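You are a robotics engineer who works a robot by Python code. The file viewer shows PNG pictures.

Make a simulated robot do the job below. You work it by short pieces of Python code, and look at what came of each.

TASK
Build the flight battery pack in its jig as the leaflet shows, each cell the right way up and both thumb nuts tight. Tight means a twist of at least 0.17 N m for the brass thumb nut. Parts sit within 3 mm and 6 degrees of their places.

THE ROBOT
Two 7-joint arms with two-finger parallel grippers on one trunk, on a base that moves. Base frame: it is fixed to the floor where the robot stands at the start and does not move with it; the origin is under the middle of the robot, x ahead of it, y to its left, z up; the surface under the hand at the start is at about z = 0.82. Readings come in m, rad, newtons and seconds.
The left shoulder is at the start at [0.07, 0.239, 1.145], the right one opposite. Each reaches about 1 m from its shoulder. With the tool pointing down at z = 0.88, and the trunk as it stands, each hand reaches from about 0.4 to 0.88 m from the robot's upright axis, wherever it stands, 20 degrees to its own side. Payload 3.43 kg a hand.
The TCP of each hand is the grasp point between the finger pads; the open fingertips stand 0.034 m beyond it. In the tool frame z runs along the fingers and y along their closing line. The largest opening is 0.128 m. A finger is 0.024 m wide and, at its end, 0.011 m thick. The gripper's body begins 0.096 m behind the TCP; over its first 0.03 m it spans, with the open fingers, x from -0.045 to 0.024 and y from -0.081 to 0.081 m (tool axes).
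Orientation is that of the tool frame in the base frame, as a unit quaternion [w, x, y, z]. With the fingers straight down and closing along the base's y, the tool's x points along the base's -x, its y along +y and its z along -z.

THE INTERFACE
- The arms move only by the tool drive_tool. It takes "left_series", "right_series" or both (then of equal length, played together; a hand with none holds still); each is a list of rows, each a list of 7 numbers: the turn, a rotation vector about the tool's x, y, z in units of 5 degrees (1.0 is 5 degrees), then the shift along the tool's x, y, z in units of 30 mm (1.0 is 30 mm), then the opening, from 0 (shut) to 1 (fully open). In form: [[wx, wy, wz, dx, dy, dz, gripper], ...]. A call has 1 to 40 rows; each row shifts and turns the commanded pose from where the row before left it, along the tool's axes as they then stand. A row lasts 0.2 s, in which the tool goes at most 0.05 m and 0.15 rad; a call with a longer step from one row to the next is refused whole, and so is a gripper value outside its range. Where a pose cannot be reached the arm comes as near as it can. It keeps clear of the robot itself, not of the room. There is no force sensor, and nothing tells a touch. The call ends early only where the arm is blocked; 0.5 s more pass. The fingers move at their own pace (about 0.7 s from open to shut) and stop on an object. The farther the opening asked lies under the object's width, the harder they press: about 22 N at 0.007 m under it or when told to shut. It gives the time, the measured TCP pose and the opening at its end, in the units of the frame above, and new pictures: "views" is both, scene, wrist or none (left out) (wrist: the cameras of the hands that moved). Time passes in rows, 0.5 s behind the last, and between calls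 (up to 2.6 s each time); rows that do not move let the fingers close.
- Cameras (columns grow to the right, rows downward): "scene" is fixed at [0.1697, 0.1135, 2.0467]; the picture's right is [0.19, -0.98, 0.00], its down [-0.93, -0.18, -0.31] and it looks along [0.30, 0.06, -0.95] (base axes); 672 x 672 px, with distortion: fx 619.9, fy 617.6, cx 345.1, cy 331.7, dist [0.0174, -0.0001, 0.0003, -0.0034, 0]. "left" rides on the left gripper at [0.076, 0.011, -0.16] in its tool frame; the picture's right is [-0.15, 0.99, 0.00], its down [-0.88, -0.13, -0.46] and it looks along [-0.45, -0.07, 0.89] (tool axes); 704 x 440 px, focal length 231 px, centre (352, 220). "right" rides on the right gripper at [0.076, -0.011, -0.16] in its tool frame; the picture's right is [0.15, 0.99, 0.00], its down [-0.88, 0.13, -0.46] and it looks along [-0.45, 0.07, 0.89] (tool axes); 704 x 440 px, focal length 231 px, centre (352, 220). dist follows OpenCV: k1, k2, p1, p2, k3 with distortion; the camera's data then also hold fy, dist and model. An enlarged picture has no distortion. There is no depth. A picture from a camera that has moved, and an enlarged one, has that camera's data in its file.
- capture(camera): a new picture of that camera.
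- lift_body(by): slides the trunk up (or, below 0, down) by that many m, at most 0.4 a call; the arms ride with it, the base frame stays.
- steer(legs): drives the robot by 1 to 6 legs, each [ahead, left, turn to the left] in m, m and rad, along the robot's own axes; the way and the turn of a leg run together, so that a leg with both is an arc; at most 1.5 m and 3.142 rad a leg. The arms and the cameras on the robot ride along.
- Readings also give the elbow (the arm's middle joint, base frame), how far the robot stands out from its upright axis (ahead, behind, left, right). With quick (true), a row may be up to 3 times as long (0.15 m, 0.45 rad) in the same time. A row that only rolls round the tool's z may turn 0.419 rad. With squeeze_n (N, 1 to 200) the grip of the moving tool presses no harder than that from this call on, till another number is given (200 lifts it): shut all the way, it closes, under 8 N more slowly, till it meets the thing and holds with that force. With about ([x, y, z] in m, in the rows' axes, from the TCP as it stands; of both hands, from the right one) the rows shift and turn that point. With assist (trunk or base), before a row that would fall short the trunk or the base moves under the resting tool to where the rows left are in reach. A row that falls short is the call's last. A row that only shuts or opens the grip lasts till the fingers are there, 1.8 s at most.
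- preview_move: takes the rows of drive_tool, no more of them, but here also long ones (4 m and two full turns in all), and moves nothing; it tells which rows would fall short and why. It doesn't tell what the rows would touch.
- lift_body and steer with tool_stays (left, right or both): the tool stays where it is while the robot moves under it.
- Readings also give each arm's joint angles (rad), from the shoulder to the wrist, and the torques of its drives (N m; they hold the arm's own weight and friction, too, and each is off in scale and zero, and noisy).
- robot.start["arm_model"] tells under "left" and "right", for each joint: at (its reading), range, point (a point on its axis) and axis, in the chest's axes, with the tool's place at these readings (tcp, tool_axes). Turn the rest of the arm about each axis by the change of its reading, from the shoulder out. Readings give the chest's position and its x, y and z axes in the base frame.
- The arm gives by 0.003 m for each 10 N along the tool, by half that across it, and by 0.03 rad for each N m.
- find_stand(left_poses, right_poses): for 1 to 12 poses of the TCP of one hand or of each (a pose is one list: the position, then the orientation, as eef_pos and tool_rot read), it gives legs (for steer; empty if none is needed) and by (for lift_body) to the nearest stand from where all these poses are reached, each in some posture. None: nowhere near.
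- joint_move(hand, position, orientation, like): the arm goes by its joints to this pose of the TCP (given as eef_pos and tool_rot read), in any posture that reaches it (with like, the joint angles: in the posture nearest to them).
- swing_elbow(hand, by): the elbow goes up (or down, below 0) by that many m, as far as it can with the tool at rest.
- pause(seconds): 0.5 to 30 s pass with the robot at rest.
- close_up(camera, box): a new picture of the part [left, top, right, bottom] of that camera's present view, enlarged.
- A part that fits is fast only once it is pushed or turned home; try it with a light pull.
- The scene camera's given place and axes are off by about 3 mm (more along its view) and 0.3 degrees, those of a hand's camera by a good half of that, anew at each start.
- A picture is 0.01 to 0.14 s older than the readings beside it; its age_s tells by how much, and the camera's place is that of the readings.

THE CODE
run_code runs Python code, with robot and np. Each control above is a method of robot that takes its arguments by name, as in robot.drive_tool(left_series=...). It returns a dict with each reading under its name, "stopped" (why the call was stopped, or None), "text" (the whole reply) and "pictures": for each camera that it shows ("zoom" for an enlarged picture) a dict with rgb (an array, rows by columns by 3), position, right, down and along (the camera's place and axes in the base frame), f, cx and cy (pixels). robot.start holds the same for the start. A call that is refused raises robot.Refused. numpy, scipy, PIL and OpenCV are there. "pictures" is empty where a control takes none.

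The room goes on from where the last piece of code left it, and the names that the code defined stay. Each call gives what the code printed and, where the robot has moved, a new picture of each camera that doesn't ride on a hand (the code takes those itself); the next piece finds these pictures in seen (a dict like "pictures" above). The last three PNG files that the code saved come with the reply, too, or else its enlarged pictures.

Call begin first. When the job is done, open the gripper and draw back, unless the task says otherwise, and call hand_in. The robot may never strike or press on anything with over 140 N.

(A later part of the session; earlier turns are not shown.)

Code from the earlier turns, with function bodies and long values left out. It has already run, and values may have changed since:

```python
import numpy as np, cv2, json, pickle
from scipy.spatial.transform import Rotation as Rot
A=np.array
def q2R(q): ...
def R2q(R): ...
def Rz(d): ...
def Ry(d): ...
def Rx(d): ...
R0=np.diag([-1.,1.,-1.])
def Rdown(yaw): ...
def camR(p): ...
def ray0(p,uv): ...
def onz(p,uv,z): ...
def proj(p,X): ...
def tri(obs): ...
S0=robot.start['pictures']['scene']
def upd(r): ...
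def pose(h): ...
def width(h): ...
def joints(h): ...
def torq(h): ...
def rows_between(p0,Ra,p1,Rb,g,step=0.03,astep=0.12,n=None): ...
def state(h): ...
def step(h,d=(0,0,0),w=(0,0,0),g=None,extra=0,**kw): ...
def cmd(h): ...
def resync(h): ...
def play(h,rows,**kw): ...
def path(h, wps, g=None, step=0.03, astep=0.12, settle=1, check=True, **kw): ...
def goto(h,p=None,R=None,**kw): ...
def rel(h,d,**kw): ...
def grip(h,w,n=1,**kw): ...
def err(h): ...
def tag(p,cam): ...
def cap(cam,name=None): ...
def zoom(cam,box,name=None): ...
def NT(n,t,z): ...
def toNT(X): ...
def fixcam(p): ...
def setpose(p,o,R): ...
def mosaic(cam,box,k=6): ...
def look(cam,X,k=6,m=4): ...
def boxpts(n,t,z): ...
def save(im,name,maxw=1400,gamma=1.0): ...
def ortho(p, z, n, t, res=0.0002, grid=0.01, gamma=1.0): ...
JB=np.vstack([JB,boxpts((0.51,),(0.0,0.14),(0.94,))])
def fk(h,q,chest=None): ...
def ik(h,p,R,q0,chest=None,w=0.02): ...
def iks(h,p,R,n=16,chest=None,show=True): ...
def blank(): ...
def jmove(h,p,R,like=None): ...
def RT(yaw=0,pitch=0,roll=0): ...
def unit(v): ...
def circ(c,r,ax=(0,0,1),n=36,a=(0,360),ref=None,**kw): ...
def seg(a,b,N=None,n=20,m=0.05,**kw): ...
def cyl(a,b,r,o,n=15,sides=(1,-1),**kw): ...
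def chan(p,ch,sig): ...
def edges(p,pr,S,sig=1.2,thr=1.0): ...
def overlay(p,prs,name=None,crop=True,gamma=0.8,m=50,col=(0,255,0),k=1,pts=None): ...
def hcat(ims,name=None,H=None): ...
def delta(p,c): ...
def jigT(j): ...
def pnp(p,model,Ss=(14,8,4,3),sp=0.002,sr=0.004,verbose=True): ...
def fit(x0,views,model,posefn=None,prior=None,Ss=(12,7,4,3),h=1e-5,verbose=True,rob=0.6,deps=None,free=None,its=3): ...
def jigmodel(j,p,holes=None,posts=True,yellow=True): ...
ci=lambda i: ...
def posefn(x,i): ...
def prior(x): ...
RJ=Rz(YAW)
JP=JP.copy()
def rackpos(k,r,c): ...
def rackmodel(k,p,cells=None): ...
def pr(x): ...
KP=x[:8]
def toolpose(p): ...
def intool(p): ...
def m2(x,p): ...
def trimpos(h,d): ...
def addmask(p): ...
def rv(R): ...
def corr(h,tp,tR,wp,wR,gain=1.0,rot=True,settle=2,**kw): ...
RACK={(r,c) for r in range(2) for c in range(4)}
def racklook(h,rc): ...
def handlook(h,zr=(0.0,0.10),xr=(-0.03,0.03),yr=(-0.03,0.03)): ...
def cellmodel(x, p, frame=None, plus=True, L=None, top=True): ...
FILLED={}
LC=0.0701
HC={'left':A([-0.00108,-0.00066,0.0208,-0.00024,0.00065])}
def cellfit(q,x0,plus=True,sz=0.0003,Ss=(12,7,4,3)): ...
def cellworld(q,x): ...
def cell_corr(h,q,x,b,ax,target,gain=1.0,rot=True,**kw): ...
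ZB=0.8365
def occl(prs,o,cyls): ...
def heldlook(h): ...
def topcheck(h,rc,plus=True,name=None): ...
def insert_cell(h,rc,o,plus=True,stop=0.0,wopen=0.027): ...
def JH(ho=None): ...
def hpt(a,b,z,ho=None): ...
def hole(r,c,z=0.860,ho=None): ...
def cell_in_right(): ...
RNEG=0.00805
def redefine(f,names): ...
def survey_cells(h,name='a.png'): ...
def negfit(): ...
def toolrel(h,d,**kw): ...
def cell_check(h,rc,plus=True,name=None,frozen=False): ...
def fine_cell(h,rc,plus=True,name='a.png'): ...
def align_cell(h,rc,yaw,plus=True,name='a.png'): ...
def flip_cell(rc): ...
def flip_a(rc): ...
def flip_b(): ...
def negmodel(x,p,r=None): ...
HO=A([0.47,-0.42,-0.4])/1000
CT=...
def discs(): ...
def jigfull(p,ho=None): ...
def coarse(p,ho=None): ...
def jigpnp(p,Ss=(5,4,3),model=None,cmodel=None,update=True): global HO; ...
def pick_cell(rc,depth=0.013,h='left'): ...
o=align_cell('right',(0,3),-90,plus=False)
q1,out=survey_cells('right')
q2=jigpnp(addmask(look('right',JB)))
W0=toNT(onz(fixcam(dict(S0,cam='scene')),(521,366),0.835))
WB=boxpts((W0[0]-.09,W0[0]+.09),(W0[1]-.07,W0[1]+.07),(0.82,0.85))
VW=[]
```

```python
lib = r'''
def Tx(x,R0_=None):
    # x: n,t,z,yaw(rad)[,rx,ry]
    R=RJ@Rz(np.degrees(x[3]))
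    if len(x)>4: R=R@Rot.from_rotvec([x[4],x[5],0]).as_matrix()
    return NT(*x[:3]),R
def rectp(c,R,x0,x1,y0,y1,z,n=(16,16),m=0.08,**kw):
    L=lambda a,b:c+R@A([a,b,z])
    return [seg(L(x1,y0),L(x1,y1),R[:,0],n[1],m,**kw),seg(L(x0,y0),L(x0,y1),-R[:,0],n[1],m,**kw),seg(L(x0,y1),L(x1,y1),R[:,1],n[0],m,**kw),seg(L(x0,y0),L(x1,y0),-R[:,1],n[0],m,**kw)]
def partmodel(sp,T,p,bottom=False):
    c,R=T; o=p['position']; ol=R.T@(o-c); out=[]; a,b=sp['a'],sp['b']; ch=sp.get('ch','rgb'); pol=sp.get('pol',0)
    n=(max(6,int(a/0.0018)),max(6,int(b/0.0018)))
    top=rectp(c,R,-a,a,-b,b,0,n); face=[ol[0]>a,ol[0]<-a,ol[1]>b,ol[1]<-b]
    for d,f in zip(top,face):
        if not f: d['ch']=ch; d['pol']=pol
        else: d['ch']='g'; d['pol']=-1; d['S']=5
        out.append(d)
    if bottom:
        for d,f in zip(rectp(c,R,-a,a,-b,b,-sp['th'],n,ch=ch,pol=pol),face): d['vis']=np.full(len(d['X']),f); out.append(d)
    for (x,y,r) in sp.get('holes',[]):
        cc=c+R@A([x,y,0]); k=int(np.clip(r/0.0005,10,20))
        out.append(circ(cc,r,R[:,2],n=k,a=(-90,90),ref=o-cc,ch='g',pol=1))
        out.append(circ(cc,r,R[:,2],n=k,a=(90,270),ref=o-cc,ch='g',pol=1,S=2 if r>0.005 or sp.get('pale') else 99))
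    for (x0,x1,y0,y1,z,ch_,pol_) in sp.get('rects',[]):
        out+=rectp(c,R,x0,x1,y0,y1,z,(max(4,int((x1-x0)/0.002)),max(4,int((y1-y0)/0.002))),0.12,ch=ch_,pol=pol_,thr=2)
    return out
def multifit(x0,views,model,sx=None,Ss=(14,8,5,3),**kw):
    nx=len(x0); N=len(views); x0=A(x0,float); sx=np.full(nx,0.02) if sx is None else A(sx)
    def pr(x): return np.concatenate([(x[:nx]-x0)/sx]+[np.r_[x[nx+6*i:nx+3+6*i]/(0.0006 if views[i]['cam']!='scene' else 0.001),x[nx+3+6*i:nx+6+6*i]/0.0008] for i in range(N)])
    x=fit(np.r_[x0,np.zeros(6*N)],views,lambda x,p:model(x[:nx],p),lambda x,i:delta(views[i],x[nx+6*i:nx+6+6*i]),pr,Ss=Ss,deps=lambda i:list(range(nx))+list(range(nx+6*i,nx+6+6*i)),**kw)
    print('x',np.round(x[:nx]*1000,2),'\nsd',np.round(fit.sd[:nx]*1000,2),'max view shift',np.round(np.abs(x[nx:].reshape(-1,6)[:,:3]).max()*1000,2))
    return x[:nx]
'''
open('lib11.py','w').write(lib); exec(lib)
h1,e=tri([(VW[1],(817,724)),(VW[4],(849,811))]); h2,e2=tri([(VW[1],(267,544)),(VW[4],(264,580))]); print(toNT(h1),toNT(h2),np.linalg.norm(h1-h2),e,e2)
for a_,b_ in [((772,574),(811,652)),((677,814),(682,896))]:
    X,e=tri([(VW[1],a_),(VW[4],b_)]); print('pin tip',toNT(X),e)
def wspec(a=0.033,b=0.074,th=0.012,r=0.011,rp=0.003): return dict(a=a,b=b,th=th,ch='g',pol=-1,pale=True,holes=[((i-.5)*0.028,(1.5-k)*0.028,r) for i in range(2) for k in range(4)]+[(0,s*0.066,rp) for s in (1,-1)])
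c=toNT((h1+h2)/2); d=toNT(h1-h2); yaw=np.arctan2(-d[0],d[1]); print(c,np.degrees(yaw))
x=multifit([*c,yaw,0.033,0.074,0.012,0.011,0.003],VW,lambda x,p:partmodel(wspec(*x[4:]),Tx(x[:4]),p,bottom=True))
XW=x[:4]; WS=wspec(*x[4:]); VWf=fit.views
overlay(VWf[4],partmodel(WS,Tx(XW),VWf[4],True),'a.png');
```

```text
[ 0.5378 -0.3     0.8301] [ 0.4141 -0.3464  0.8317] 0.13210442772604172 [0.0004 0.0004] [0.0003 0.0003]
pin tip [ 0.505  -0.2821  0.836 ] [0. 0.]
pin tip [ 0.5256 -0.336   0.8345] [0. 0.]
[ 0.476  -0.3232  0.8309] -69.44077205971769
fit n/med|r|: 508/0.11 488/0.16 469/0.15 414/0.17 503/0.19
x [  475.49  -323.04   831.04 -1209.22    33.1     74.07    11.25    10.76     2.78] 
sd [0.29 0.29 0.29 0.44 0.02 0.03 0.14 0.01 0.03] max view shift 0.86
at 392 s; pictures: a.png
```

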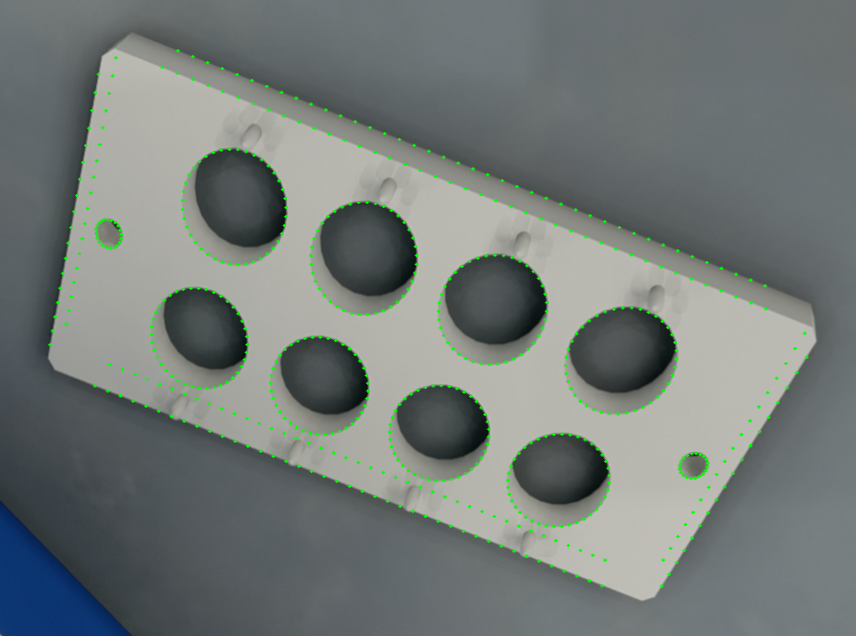

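```python
lib = r'''
ZT=0.8195
def inv(T): return -T[1].T@T[0],T[1].T
def mul(S,T): return S[0]+S[1]@T[0],S[1]@T[1]
def pert(T,x): return T[0]+T[1]@x[:3],T[1]@Rot.from_rotvec(x[3:6]).as_matrix()
def ppts(sp,T,m=0.004,up=0.0): return [T[0]+T[1]@A([a*(sp['a']+m),b*(sp['b']+m),z]) for a in (1,-1) for b in (1,-1) for z in (up,-sp['th'])]
def pm(sp,T,p): return sp['fn'](sp,T,p) if 'fn' in sp else partmodel(sp,T,p)
def partfit(p,sp,T0,st=(0.003,0.003,0.002),sr=(0.002,0.002,0.03),Ss=(16,10,6,4,3)):
    s=np.r_[st,sr]
    x=fit(np.zeros(6),[p],lambda x,q:pm(sp,pert(T0,x),q),prior=lambda x:x/s*0.5,Ss=Ss,verbose=False)
    partfit.med=np.median(np.abs(fit.res[0])); partfit.n=len(fit.res[0]); partfit.x=x
    return pert(T0,x)
def fmtT(T,ref):
    return '%s mm %s deg'%(np.round(ref[1].T@(T[0]-ref[0])*1000,2),np.round(rv(ref[1].T@T[1]),2))
def grasp_err(h,sp,T,G,name=None,**kw):
    # G: wanted tool pose in the part frame
    p=addmask(look(h,ppts(sp,T,up=sp.get('up',0)))); T=partfit(p,sp,T,**kw); t=toolpose(p); w=mul(T,G)
    print('tool-wanted (tool axes)',fmtT(t,w),'fit %.2f/%d'%(partfit.med,partfit.n),'part z %.4f'%T[0][2],'err',np.round(toNT(err(h)[0]),1))
    if name: overlay(p,pm(sp,T,p),name)
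    assert partfit.med<0.7
    return T,t,w
def up(T,d): return T[0]+A([0,0,d]),T[1]
def servo_grasp(h,sp,T,G,dz,tol=(0.001,0.0006,0.0006),atol=0.5,name='a.png',n=5,gain=0.7):
    for i in range(n):
        T,t,w=grasp_err(h,sp,T,G,name); w=up(w,dz); e=w[1].T@(t[0]-w[0]); a=np.abs(rv(w[1].T@t[1])).max()
        if (np.abs(e)<A(tol)).all() and a<atol: return T,t,w
        corr(h,*t,*w,gain=gain if np.abs(e).max()<0.003 else 0.95,rot=a>0.3,step=0.008)
    print('not converged'); return T,t,w
def inhand(h,sp,H,name=None,**kw):
    tp=pose(h); p=addmask(look(h,ppts(sp,mul(tp,H),up=sp.get('up',0)))); t=intool(p)
    kw.setdefault('sr',(0.02,0.02,0.02))
    H2=partfit(t,sp,H,**kw); print('in hand change',fmtT(H2,H),'fit %.2f/%d'%(partfit.med,partfit.n),'w',width(h))
    if name: overlay(t,pm(sp,H2,t),name)
    return H2
def occl_box(prs,o,T,lo,hi):
    ol=T[1].T@(o-T[0])
    for d in prs:
        X=(d['X']-T[0])@T[1]; D=ol-X; D=np.where(np.abs(D)<1e-9,1e-9,D)
        s0=(A(lo)-X)/D; s1=(A(hi)-X)/D; a=np.minimum(s0,s1).max(1); b=np.maximum(s0,s1).min(1)
        d['vis']=d.get('vis',np.ones(len(X),bool))&~((a<b)&(b>0)&(a<1))
    return prs
def occl_grip(prs,o,t,w):
    for s in (1,-1):
        y=sorted([s*(w/2-0.0003),s*(w/2+0.0125)]); occl_box(prs,o,t,(-.0135,y[0],0.01),(.0135,y[1],0.035))
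        y=sorted([s*(w/2-0.0003),s*(w/2+0.026)]); occl_box(prs,o,t,(-.0135,y[0],-0.1),(.0135,y[1],0.012))
    return occl_box(prs,o,t,(-.045,-.082,-0.2),(.026,.082,-0.094))
'''
open('lib12.py','w').write(lib); exec(lib)
WS['th']=0.0115
TW=Tx(XW)
GW=(A([0,0,0.034-0.0098]),Rz(90)@R0)
w=mul(TW,GW); print(toNT(w[0]),rv(w[1]@RT(0).T))
grip('right',0.084)
goto('right',w[0]+A([0,0,0.10]),w[1]); goto('right',w[0]+A([0,0,0.03]),w[1],settle=2); state('right')
TW,t,w=servo_grasp('right',WS,TW,GW,0.018,tol=(0.002,0.001,0.002))
```

```text
[ 0.4755 -0.323   0.8552] [ 0.      0.     20.7166]
right p [ 0.5489 -0.1724  0.8846] ypr [37.3  -0.33 -0.11] w 0.0838 q [ 1.69  1.13 -2.18  2.06 -1.78  1.11 -2.54]
tool-wanted (tool axes) [ -0.51   0.79 -29.06] mm [ 0.12 -0.21  0.08] deg fit 0.36/466 part z 0.8318 err [ 1.   0.6 -0.6]
tool-wanted (tool axes) [ -1.42  -0.77 -19.99] mm [ 0.18 -0.24  0.06] deg fit 0.37/470 part z 0.8300 err [2.7 0.5 0.5]
at 398 s; pictures: scene, a.png
```

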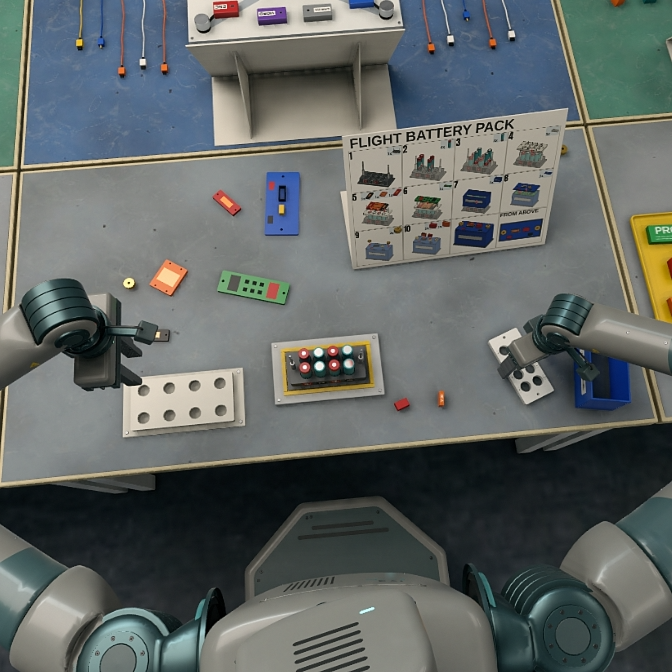

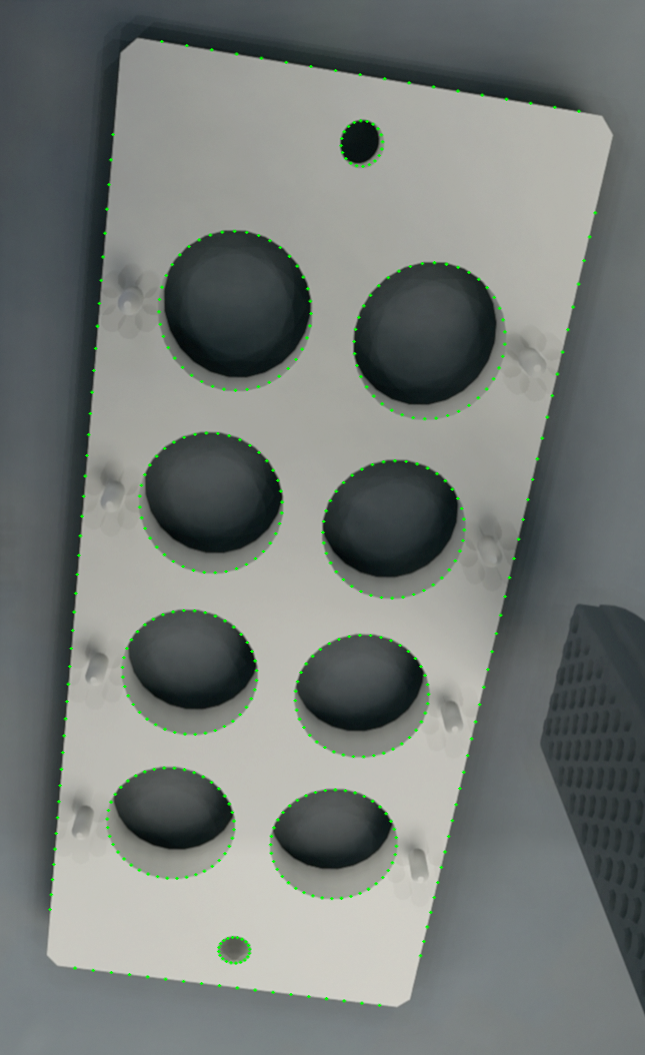

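```python
s_=open('lib11.py').read().replace("d['ch']='g'","d['ch']='lin'").replace("ch='g'","ch='lin'"); open('lib11.py','w').write(s_); redefine('lib11.py',['partmodel'])
def wspec(a=0.033,b=0.074,th=0.012,r=0.011,rp=0.003): return dict(a=a,b=b,th=th,ch='lin',pol=-1,pale=True,holes=[((i-.5)*0.028,(1.5-k)*0.028,r) for i in range(2) for k in range(4)]+[(0,s*0.066,rp) for s in (1,-1)])
x=multifit([*XW,0.033,0.074,0.012,0.011,0.003],VW,lambda x,p:partmodel(wspec(*x[4:]),Tx(x[:4]),p,bottom=True))
WS=wspec(*x[4:])
corr('right',*t,*up(w,-0.018+0.003),step=0.008)
TW,t,w=servo_grasp('right',WS,TW,GW,0.0,tol=(0.0015,0.0008,0.0006))
```

```text
fit n/med|r|: 511/0.09 505/0.13 488/0.10 440/0.11 517/0.16
x [  475.49  -323.02   830.91 -1209.31    33.08    74.06    11.2     10.82     2.84] 
sd [0.29 0.29 0.29 0.44 0.02 0.03 0.14 0.01 0.02] max view shift 0.87
tool-wanted (tool axes) [ 0.29  0.47 -2.43] mm [ 0.09 -0.18  0.06] deg fit 0.30/448 part z 0.8320 err [2.6 1.8 0.4]
tool-wanted (tool axes) [ 0.86 -0.33 -1.75] mm [ 0.12 -0.17  0.06] deg fit 0.29/443 part z 0.8305 err [1.  0.5 1.8]
tool-wanted (tool axes) [-0.19  0.04 -0.17] mm [ 0.06 -0.12  0.06] deg fit 0.29/446 part z 0.8313 err [1.9 1.4 0.6]
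at 401 s; pictures: scene, a.png
```

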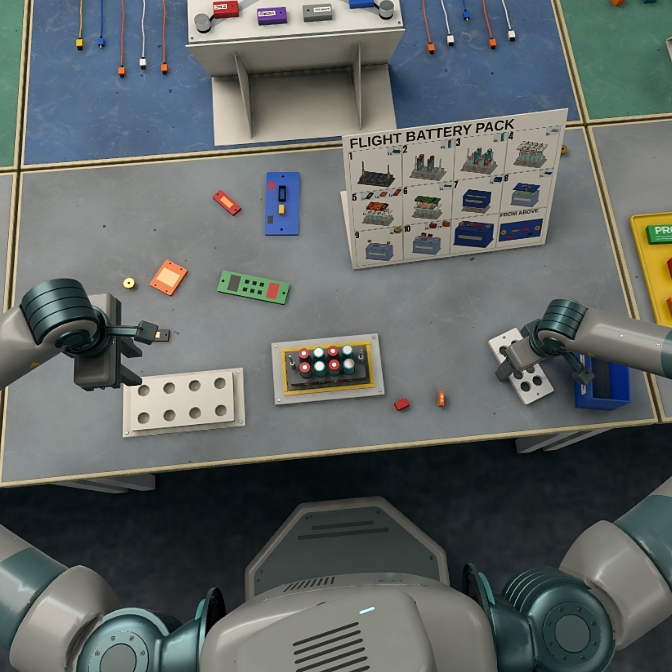

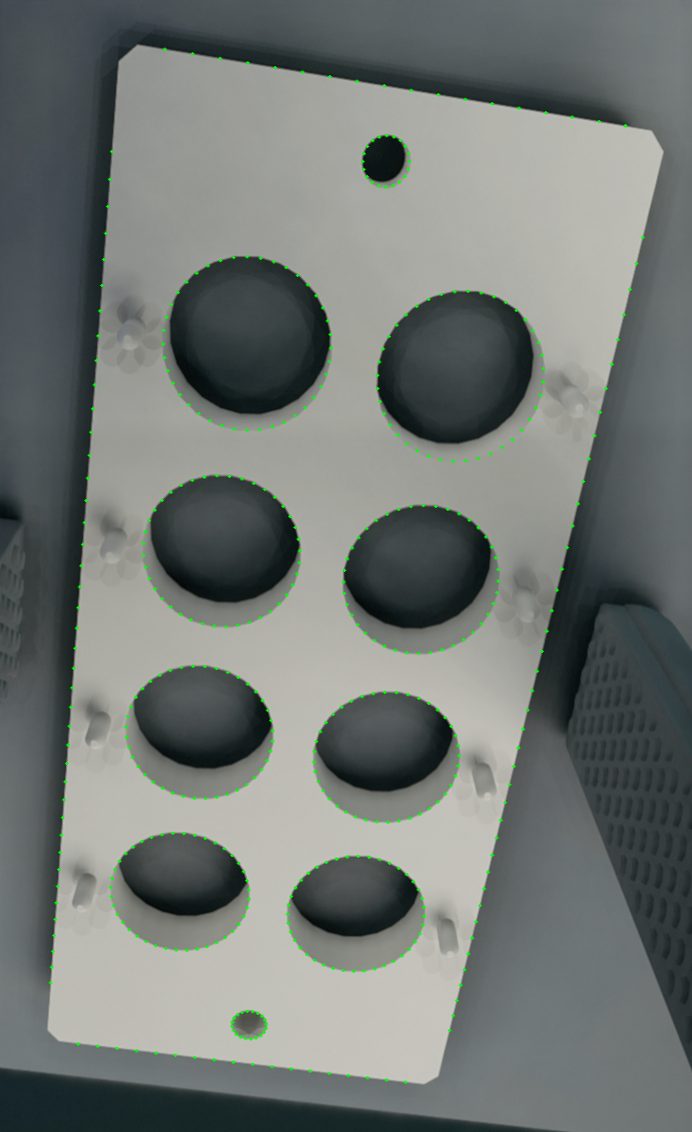

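```python
H=mul(inv(t),TW)
grip('right',0,n=2); print(width('right'))
rel('right',[0,0,0.02],step=0.007); H=inhand('right',WS,H)
rel('right',[0,0,0.13])
H=mul(H,(np.zeros(3),Rz(180)))
def HT(z,a=0,b=0,ho=None):
    c,R=jigT(JH(ho)); return c+R@A([a,b,z]),R
def toolfor(T,H): return mul(T,inv(H))
w=toolfor(HT(0.985),H)
path('right',[(NT(0.49,-0.15,1.03),RT(-35)),(w[0]+A([0,0,0.02]),w[1]),w],settle=2); state('right')
H=inhand('right',WS,H,'a.png')
goto('left',NT(0.50,0.36,1.05),RT(30)); goto('left',NT(0.50,0.27,0.99),RT(0,0,-40),settle=2); grip('left',0.128); state('left')
pl=addmask(look('left',np.vstack([JB,ppts(WS,HT(0.985))]))); save(pl,'b.png')
```

```text
0.0656
in hand change [0.24 0.51 0.1 ] mm [ 0.09 -0.07  0.07] deg fit 0.32/406 w 0.0657
right p [0.4706 0.213  1.0104] ypr [-73.58   0.16   0.02] w 0.0657 q [ 1.85  0.24 -1.96  1.92 -1.42  1.18  0.02]
in hand change [ 0.01 -0.07  0.  ] mm [ 0.04  0.04 -0.02] deg fit 0.44/430 w 0.0657
left p [0.4009 0.399  0.986 ] ypr [ 16.56  -0.1  -39.96] w 0.1278 q [ 0.99  1.09 -1.11  2.1  -1.4   1.08 -2.28]
at 416 s; pictures: scene, a.png, b.png
```

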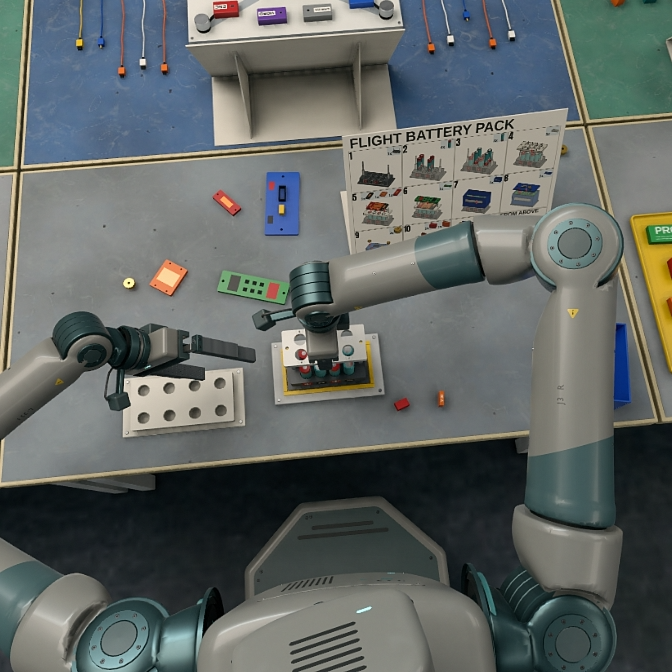

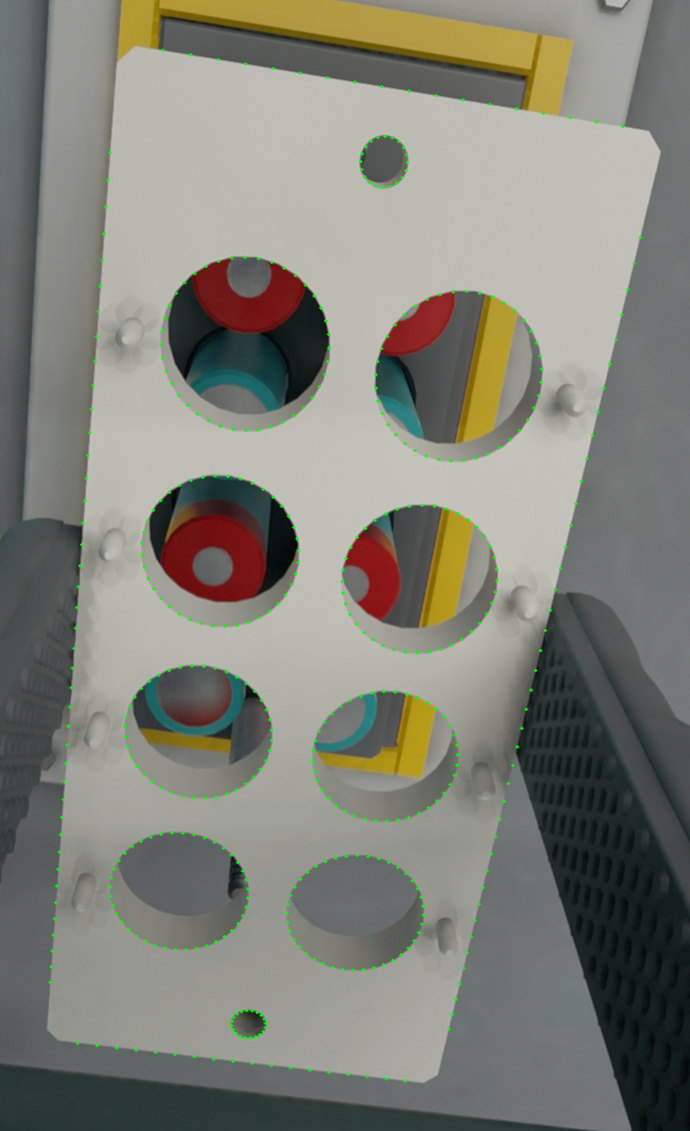

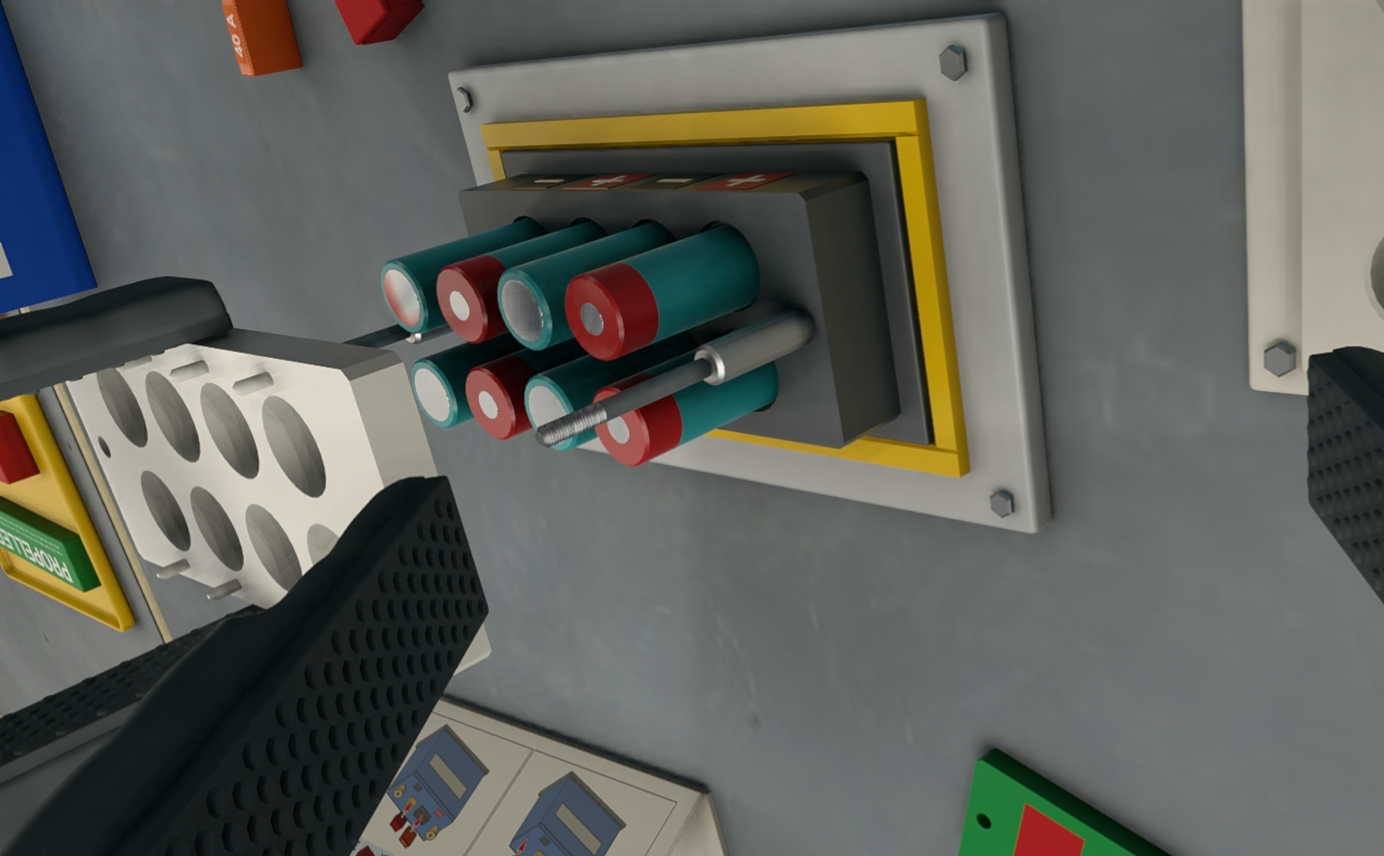

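```python
lib = r'''
STACK=[]   # placed parts: (spec, T)
def jigscene(p,ho=None):
    j=JH(ho); o=p['position']
    out=jigmodel(j,p,holes=set(),yellow=False)+jigmodel(JP,p,holes=set(),posts=False)
    c,R=jigT(j)
    out=occl(out,o,[(hole(*rc),0.0118,0.86,0.908) for rc in FILLED])
    occl_box(out,o,(c,R),(-.034,-.075,0.836),(.034,.075,0.8595))
    out+=discs()
    for k,(sp,T) in enumerate(STACK):
        occl_box(out,o,T,(-sp['a']-.001,-sp['b']-.001,-sp['th']),(sp['a']+.001,sp['b']+.001,sp.get('occ',0.0002)))
        h0=sp.get('ho'); T2=T
        if h0 is not None: T2=mul(jigT(j),mul(inv(jigT(JH(h0))),T))
        out+=sp['scene'](sp,T2,p) if 'scene' in sp else pm(sp,T2,p)
    return out
def yellow_only(p): return jigmodel(JP,p,holes=set(),posts=False)
def placefit(h,sp,H,obs=None,name=None,Ss=(12,8,5,3,3),box=None):
    global HO
    tp=pose(h); pts=np.vstack([JB if box is None else box,ppts(sp,mul(tp,H),up=sp.get('up',0))])
    vs=[addmask(look(c,pts)) for c in [h]+([obs] if obs else [])]
    t0=toolpose(vs[0]); wd=width(h); h0=HO.copy(); N=len(vs)
    H1=partfit(intool(vs[0]),sp,H,st=(0.002,0.002,0.001),sr=(0.01,0.01,0.02))
    # x: H delta(6), ho(3), cams(6 each)
    def tool(x): return toolpose(setpose(vs[0],*delta(vs[0],x[9:15])))
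    def part(x): return mul(tool(x),pert(H1,x[:6]))
    def model(x,p):
        T=part(x); o=p['position']; js=jigscene(p,x[6:9])
        occl_box(js,o,T,(-sp['a']-.001,-sp['b']-.001,-sp['th']-.001),(sp['a']+.001,sp['b']+.001,sp.get('occ',0.001)))
        out=js+pm(sp,T,p)
        if p['cam']!=h: occl_grip(out,o,tool(x),wd)
        return out
    def pr(x): return np.concatenate([x[:3]/0.0004,x[3:6]/0.004,(x[6:9]-h0)/A([0.00015,0.00015,0.002])]+[np.r_[x[9+6*i:12+6*i]/0.0008,x[12+6*i:15+6*i]/0.0007] for i in range(N)])*0.5
    x=fit(np.r_[np.zeros(6),h0,np.zeros(6*N)],vs,model,lambda x,i:delta(vs[i],x[9+6*i:15+6*i]),pr,Ss=Ss,verbose=False)
    med=[np.median(np.abs(r)) for r in fit.res]
    if max(med)<0.5: HO=x[6:9].copy()
    T=part(x); H2=pert(H1,x[:6]); ref=HT(0)
    print('part',fmtT(T,ref),'| slip',fmtT(H2,H),'| fit',' '.join('%.2f/%d'%(m,len(r)) for m,r in zip(med,fit.res)),'| HO',np.round(HO*1000,2),'dx',np.round(np.abs(x[9:].reshape(-1,6)[:,:3]).max()*1000,1),'err',np.round(toNT(err(h)[0]),1),'tq',torq(h)[:3])
    if name:
        for v,nm in zip(fit.views,name):
            prs=model(x,v); prs=[dict(X=d['X'][d.get('vis',np.ones(len(d['X']),bool))]) for d in prs]; overlay(v,[d for d in prs if len(d['X'])],nm,m=40)
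    placefit.views=fit.views; placefit.med=max(med)
    return T,H2,tool(x)
def part_corr(h,T,t,W,gain=1.0,rot=True,**kw):
    if not rot: W=(W[0],T[1])
    w=mul(mul(W,inv(T)),t); return corr(h,*t,*w,gain=gain,**kw)
'''
open('lib13.py','w').write(lib); exec(lib)
goto('left',NT(0.56,0.27,1.0),RT(0,0,-35),settle=2)
T,H,t=placefit('right',WS,H,'left',['a.png','b.png'])
```

```text
part [  2.65   1.02 986.55] mm [-0.14  0.05 -0.31] deg | slip [-0.01  0.    0.02] mm [ 0.04 -0.01  0.01] deg | fit 0.43/453 0.14/669 | HO [ 0.25  0.38 -1.45] dx 1.4 err [2.3 1.8 1.5] tq [27.84  0.49  8.79]
at 417 s; pictures: scene, a.png, b.png
```

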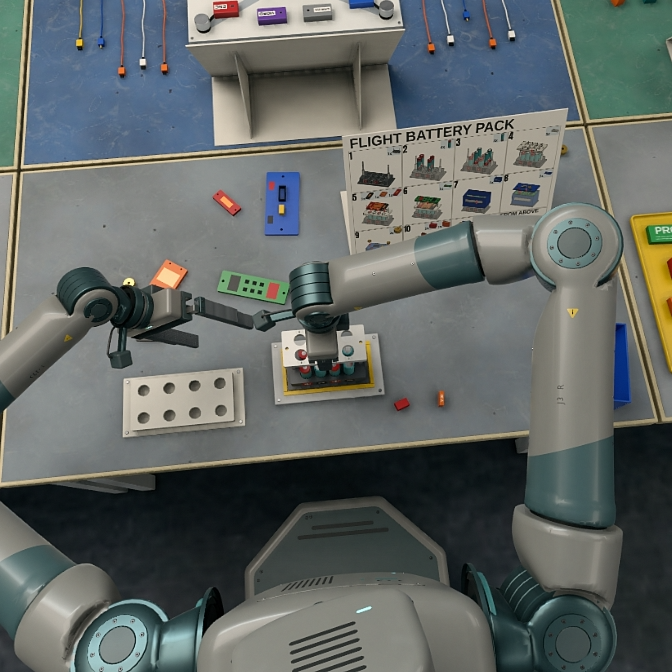

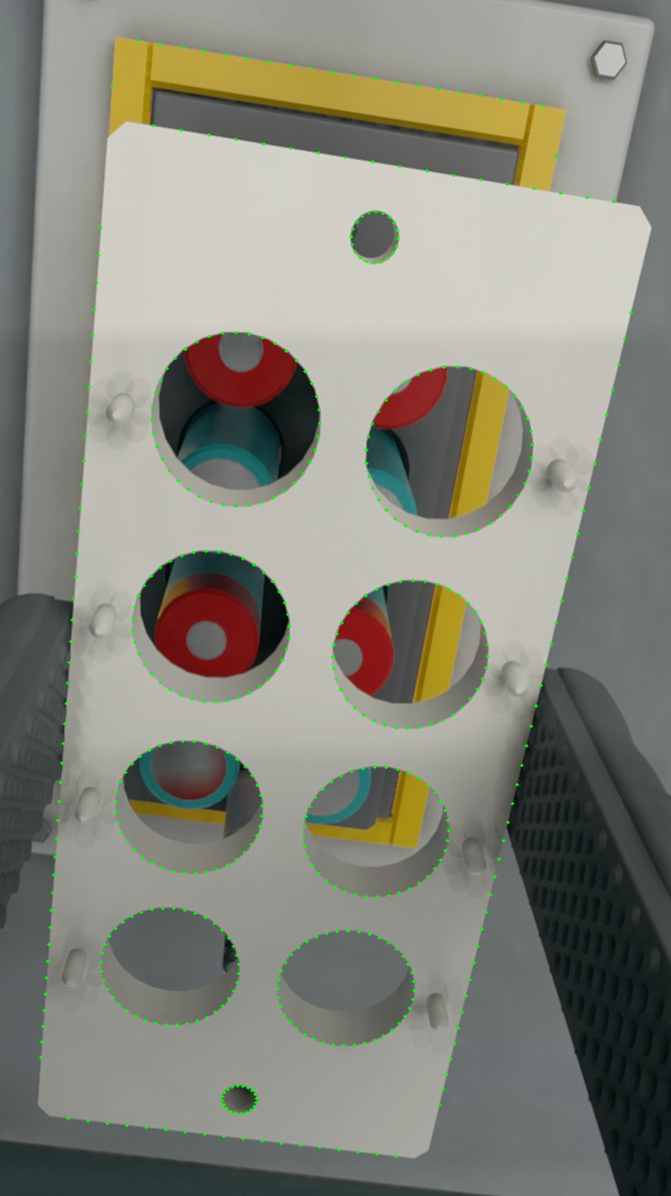

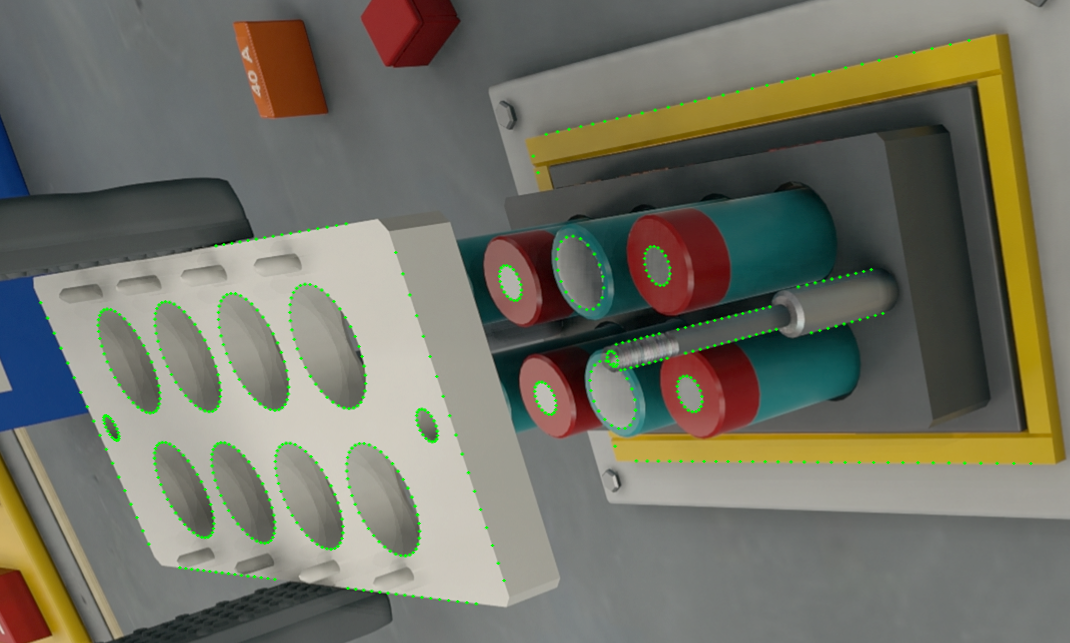

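```python
HO=A([0.46,-0.42,-0.6])/1000
Tj=jigT(JH()); CTL={rc:Tj[1].T@(CT[rc]-Tj[0]) for rc in CT}
def discs(ho=None):
    c,R=jigT(JH(ho))
    return [circ(c+R@CTL[rc],0.00405,n=20,ch='red',pol=1,thr=4) if FILLED[rc]=='+' else circ(c+R@CTL[rc],RNEG,n=20,ch='teal',pol=1,thr=2) for rc in CTL]
s_=open('lib13.py').read().replace("out+=discs()","out+=discs(ho)"); open('lib13.py','w').write(s_); redefine('lib13.py',['jigscene'])
T,H,t=placefit('right',WS,H,'left')
ZP=0.9435; TH=0.0112
def servo_place(h,sp,H,W,obs,tol=0.0004,ztol=0.001,atol=0.25,n=7,name=('a.png','b.png'),lever=0.066,**kw):
    for i in range(n):
        T,H,t=placefit(h,sp,H,obs,name,**kw); Wt=W() if callable(W) else W
        assert placefit.med<0.7
        e=[Wt[1].T@(T[0]+T[1]@A([0,s*lever,-sp['th']])-Wt[0]-Wt[1]@A([0,s*lever,-sp['th']])) for s in (1,-1)]
        a=rv(Wt[1].T@T[1]); m=max(np.linalg.norm(x[:2]) for x in e); dz=(e[0][2]+e[1][2])/2
        print('   ends',np.round(e[0]*1000,2),np.round(e[1]*1000,2))
        if m<tol and abs(dz)<ztol and np.abs(a[:2]).max()<2*atol: return T,H,t
        if i==n-1: break
        part_corr(h,T,t,Wt,gain=0.6 if max(m,abs(dz))<0.003 else 0.9,rot=np.abs(a).max()>0.15,step=0.008)
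    print('not converged'); return T,H,t
T,H,t=servo_place('right',WS,H,lambda:HT(ZP+TH+0.003),'left')
```

```text
part [  2.44   1.62 986.39] mm [-0.15 -0.01 -0.32] deg | slip [-0. -0. -0.] mm [-0.01 -0.04  0.  ] deg | fit 0.42/453 0.14/664 | HO [ 0.25 -0.22 -1.4 ] dx 1.3 err [2.3 1.8 1.5] tq [27.84  0.49  8.79]
part [  2.46   1.46 986.29] mm [-0.15 -0.02 -0.31] deg | slip [-0. -0. -0.] mm [ 0. -0. -0.] deg | fit 0.43/453 0.14/666 | HO [ 0.21 -0.04 -1.62] dx 1.2 err [2.3 1.8 1.5] tq [27.84  0.49  8.79]
   ends [ 2.83  1.43 28.41] [ 2.1   1.43 28.77]
part [  0.81  -0.89 959.52] mm [-0.19 -0.   -0.42] deg | slip [-0.   -0.    0.01] mm [-0.03  0.08 -0.01] deg | fit 0.41/455 0.12/586 | HO [0.3  0.05 0.12] dx 1.1 err [ 2.1  1.5 -0.3] tq [27.49  0.3   8.33]
   ends [ 1.29 -0.93  1.61] [ 0.33 -0.93  2.04]
part [ -0.5   -0.91 959.22] mm [ 0.29 -0.05  0.01] deg | slip [0.02 0.02 0.07] mm [ 0.05 -0.05 -0.01] deg | fit 0.38/452 0.13/592 | HO [0.37 0.16 1.43] dx 0.8 err [ 2.2 -0.8 -0.1] tq [26.94  0.58  8.5 ]
   ends [-0.5  -0.86  1.85] [-0.48 -0.86  1.18]
part [  0.68   0.05 957.15] mm [ 0.24  0.02 -0.  ] deg | slip [-0.02 -0.02 -0.08] mm [-0.05  0.03  0.01] deg | fit 0.39/447 0.12/578 | HO [0.41 0.22 1.76] dx 1.8 err [ 1.4  1.6 -0.4] tq [27.99  0.89  8.99]
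   ends [ 0.68  0.1  -0.27] [ 0.67  0.1  -0.83]
part [  0.42   0.19 957.34] mm [-0.29 -0.25  0.01] deg | slip [0.01 0.   0.  ] mm [ 0.02 -0.05  0.01] deg | fit 0.39/451 0.14/578 | HO [0.46 0.29 1.95] dx 0.9 err [ 1.4  1.9 -0.6] tq [27.36  0.89  8.83]
   ends [ 0.46  0.13 -0.69] [ 0.47  0.13 -0.02]
part [ -0.42  -0.68 957.86] mm [-0.15 -0.21 -0.07] deg | slip [0.02 0.01 0.03] mm [-0.02  0.11 -0.01] deg | fit 0.39/452 0.12/582 | HO [0.45 0.3  2.75] dx 1.0 err [ 2.2 -0.4  1.1] tq [27.82  0.02  8.77]
   ends [-0.3  -0.7  -0.01] [-0.46 -0.7   0.33]
part [ -0.15   0.55 958.04] mm [-0.22 -0.18 -0.05] deg | slip [-0.01 -0.01 -0.02] mm [ 0.02 -0.08  0.  ] deg | fit 0.38/447 0.12/579 | HO [0.48 0.35 2.73] dx 0.9 err [2.  1.6 0.3] tq [26.7   0.47  8.56]
   ends [-0.06  0.5   0.09] [-0.17  0.5   0.6 ]
not converged
at 422 s; pictures: scene, a.png, b.png
```

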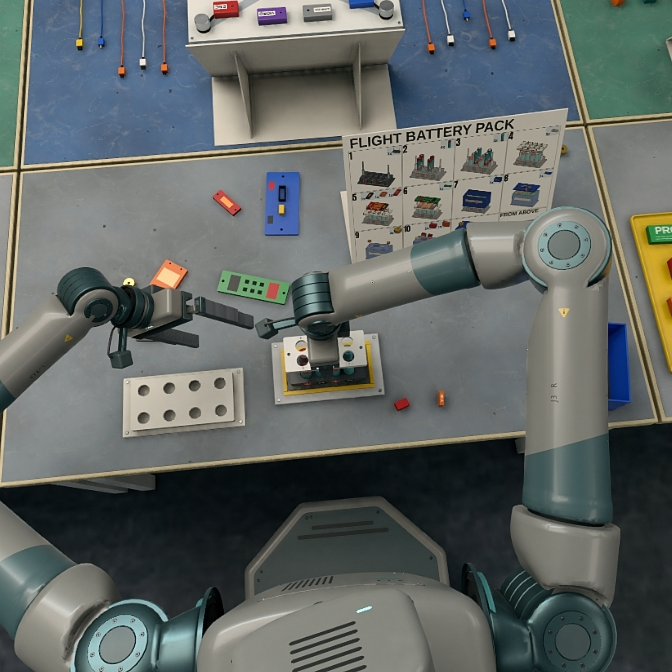

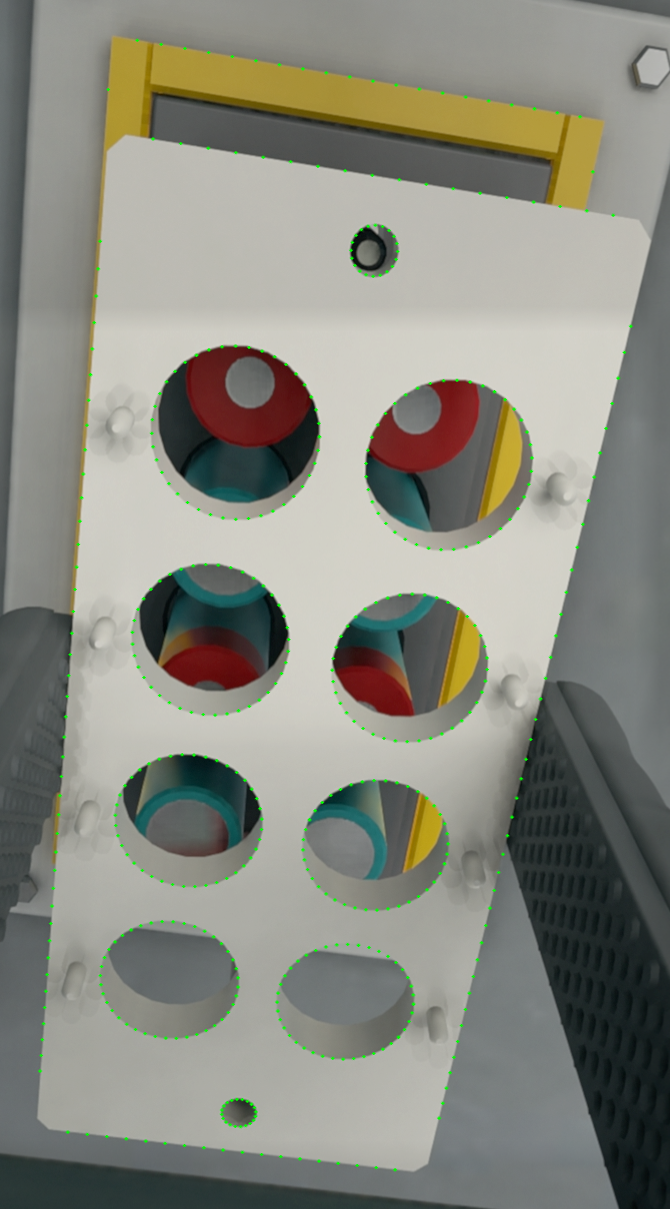

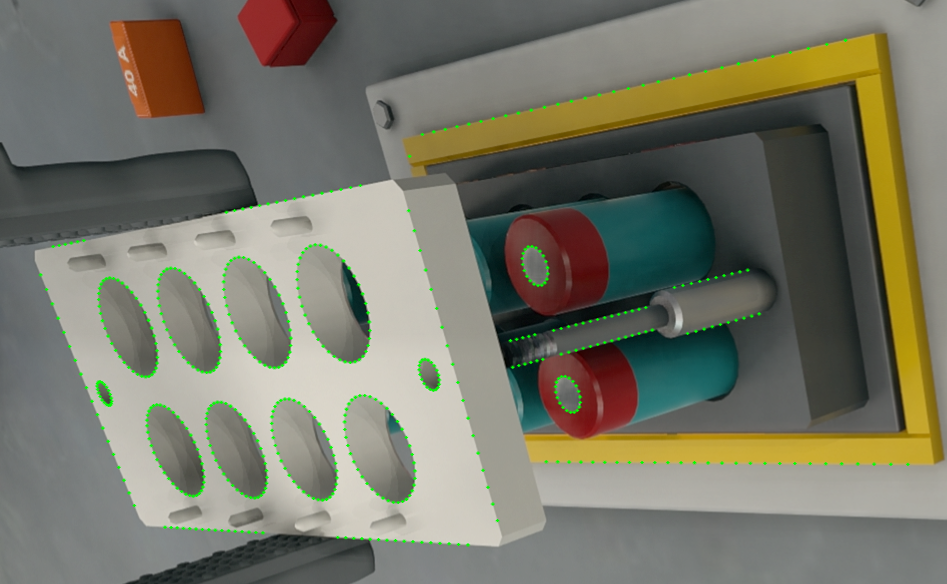

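```python
lib = r'''
def occl_part(prs,o,sp,T):
    pre=[d.get('vis',np.ones(len(d['X']),bool)).copy() for d in prs]
    occl_box(prs,o,T,(-sp['a']-.001,-sp['b']-.001,-sp['th']-.0005),(sp['a']+.001,sp['b']+.001,sp.get('occ',0.0005)))
    ol=T[1].T@(o-T[0]); Hs=A(sp.get('holes',[])).reshape(-1,3)
    for d,v in zip(prs,pre):
        if not len(Hs): break
        X=(d['X']-T[0])@T[1]; D=ol-X; ok=np.ones((len(X),len(Hs)),bool)
        for z in (0,-sp['th']*0.5):
            s=((z-X[:,2])/D[:,2]).clip(0,1); Y=X+s[:,None]*D
            ok&=np.linalg.norm(Y[:,None,:2]-Hs[None,:,:2],axis=2)<Hs[:,2]-0.0003
        d['vis']=d['vis']|(v&ok.any(1))
    return prs
'''
open('lib14.py','w').write(lib); exec(lib)
s_=open('lib13.py').read()
s_=s_.replace("occl_box(js,o,T,(-sp['a']-.001,-sp['b']-.001,-sp['th']-.001),(sp['a']+.001,sp['b']+.001,sp.get('occ',0.001)))","occl_part(js,o,sp,T)")
s_=s_.replace("occl_box(out,o,T,(-sp['a']-.001,-sp['b']-.001,-sp['th']),(sp['a']+.001,sp['b']+.001,sp.get('occ',0.0002)))","occl_part(out,o,sp,T)")
open('lib13.py','w').write(s_); redefine('lib13.py',['jigscene','placefit'])
HO=A([0.46,-0.3,-0.6])/1000
for i in range(3): T,H,t=placefit('right',WS,H,'left',['a.png','b.png'])
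v=placefit.views[0]; x0=hpt(0,0.066,ZP)
x=fit(x0,[v],lambda x,p:[circ(x,0.0015,n=20,ch='lin',pol=-1)],prior=lambda x:(x-x0)/A([.003,.003,.0001]),Ss=(10,6,3)); print('post tip vs model',toNT(x-x0)*1000,'in part',(T[1].T@(x-T[0]))*1000)
```

```text
part [  0.03   1.15 958.43] mm [-0.22 -0.15  0.17] deg | slip [ 0.   -0.    0.01] mm [ 0.01  0.02 -0.  ] deg | fit 0.39/548 0.13/583 | HO [ 0.34 -0.27 -0.96] dx 1.0 err [2.  1.6 0.3] tq [26.7   0.47  8.56]
part [  0.04   1.15 958.43] mm [-0.22 -0.16  0.18] deg | slip [-0.  0.  0.] mm [ 0.   -0.01  0.  ] deg | fit 0.40/550 0.13/581 | HO [ 0.31 -0.26 -1.26] dx 1.0 err [2.  1.6 0.3] tq [26.7   0.47  8.56]
part [  0.04   1.15 958.42] mm [-0.22 -0.16  0.18] deg | slip [ 0. -0. -0.] mm [-0. -0. -0.] deg | fit 0.40/549 0.13/584 | HO [ 0.31 -0.26 -1.21] dx 1.0 err [2.  1.6 0.3] tq [26.7   0.47  8.56]
fit n/med|r|: 20/0.20
post tip vs model [-0.0037  0.0684  0.0011] in part [  0.1211  64.9768 -14.6723]
at 422 s; pictures: a.png, b.png
```

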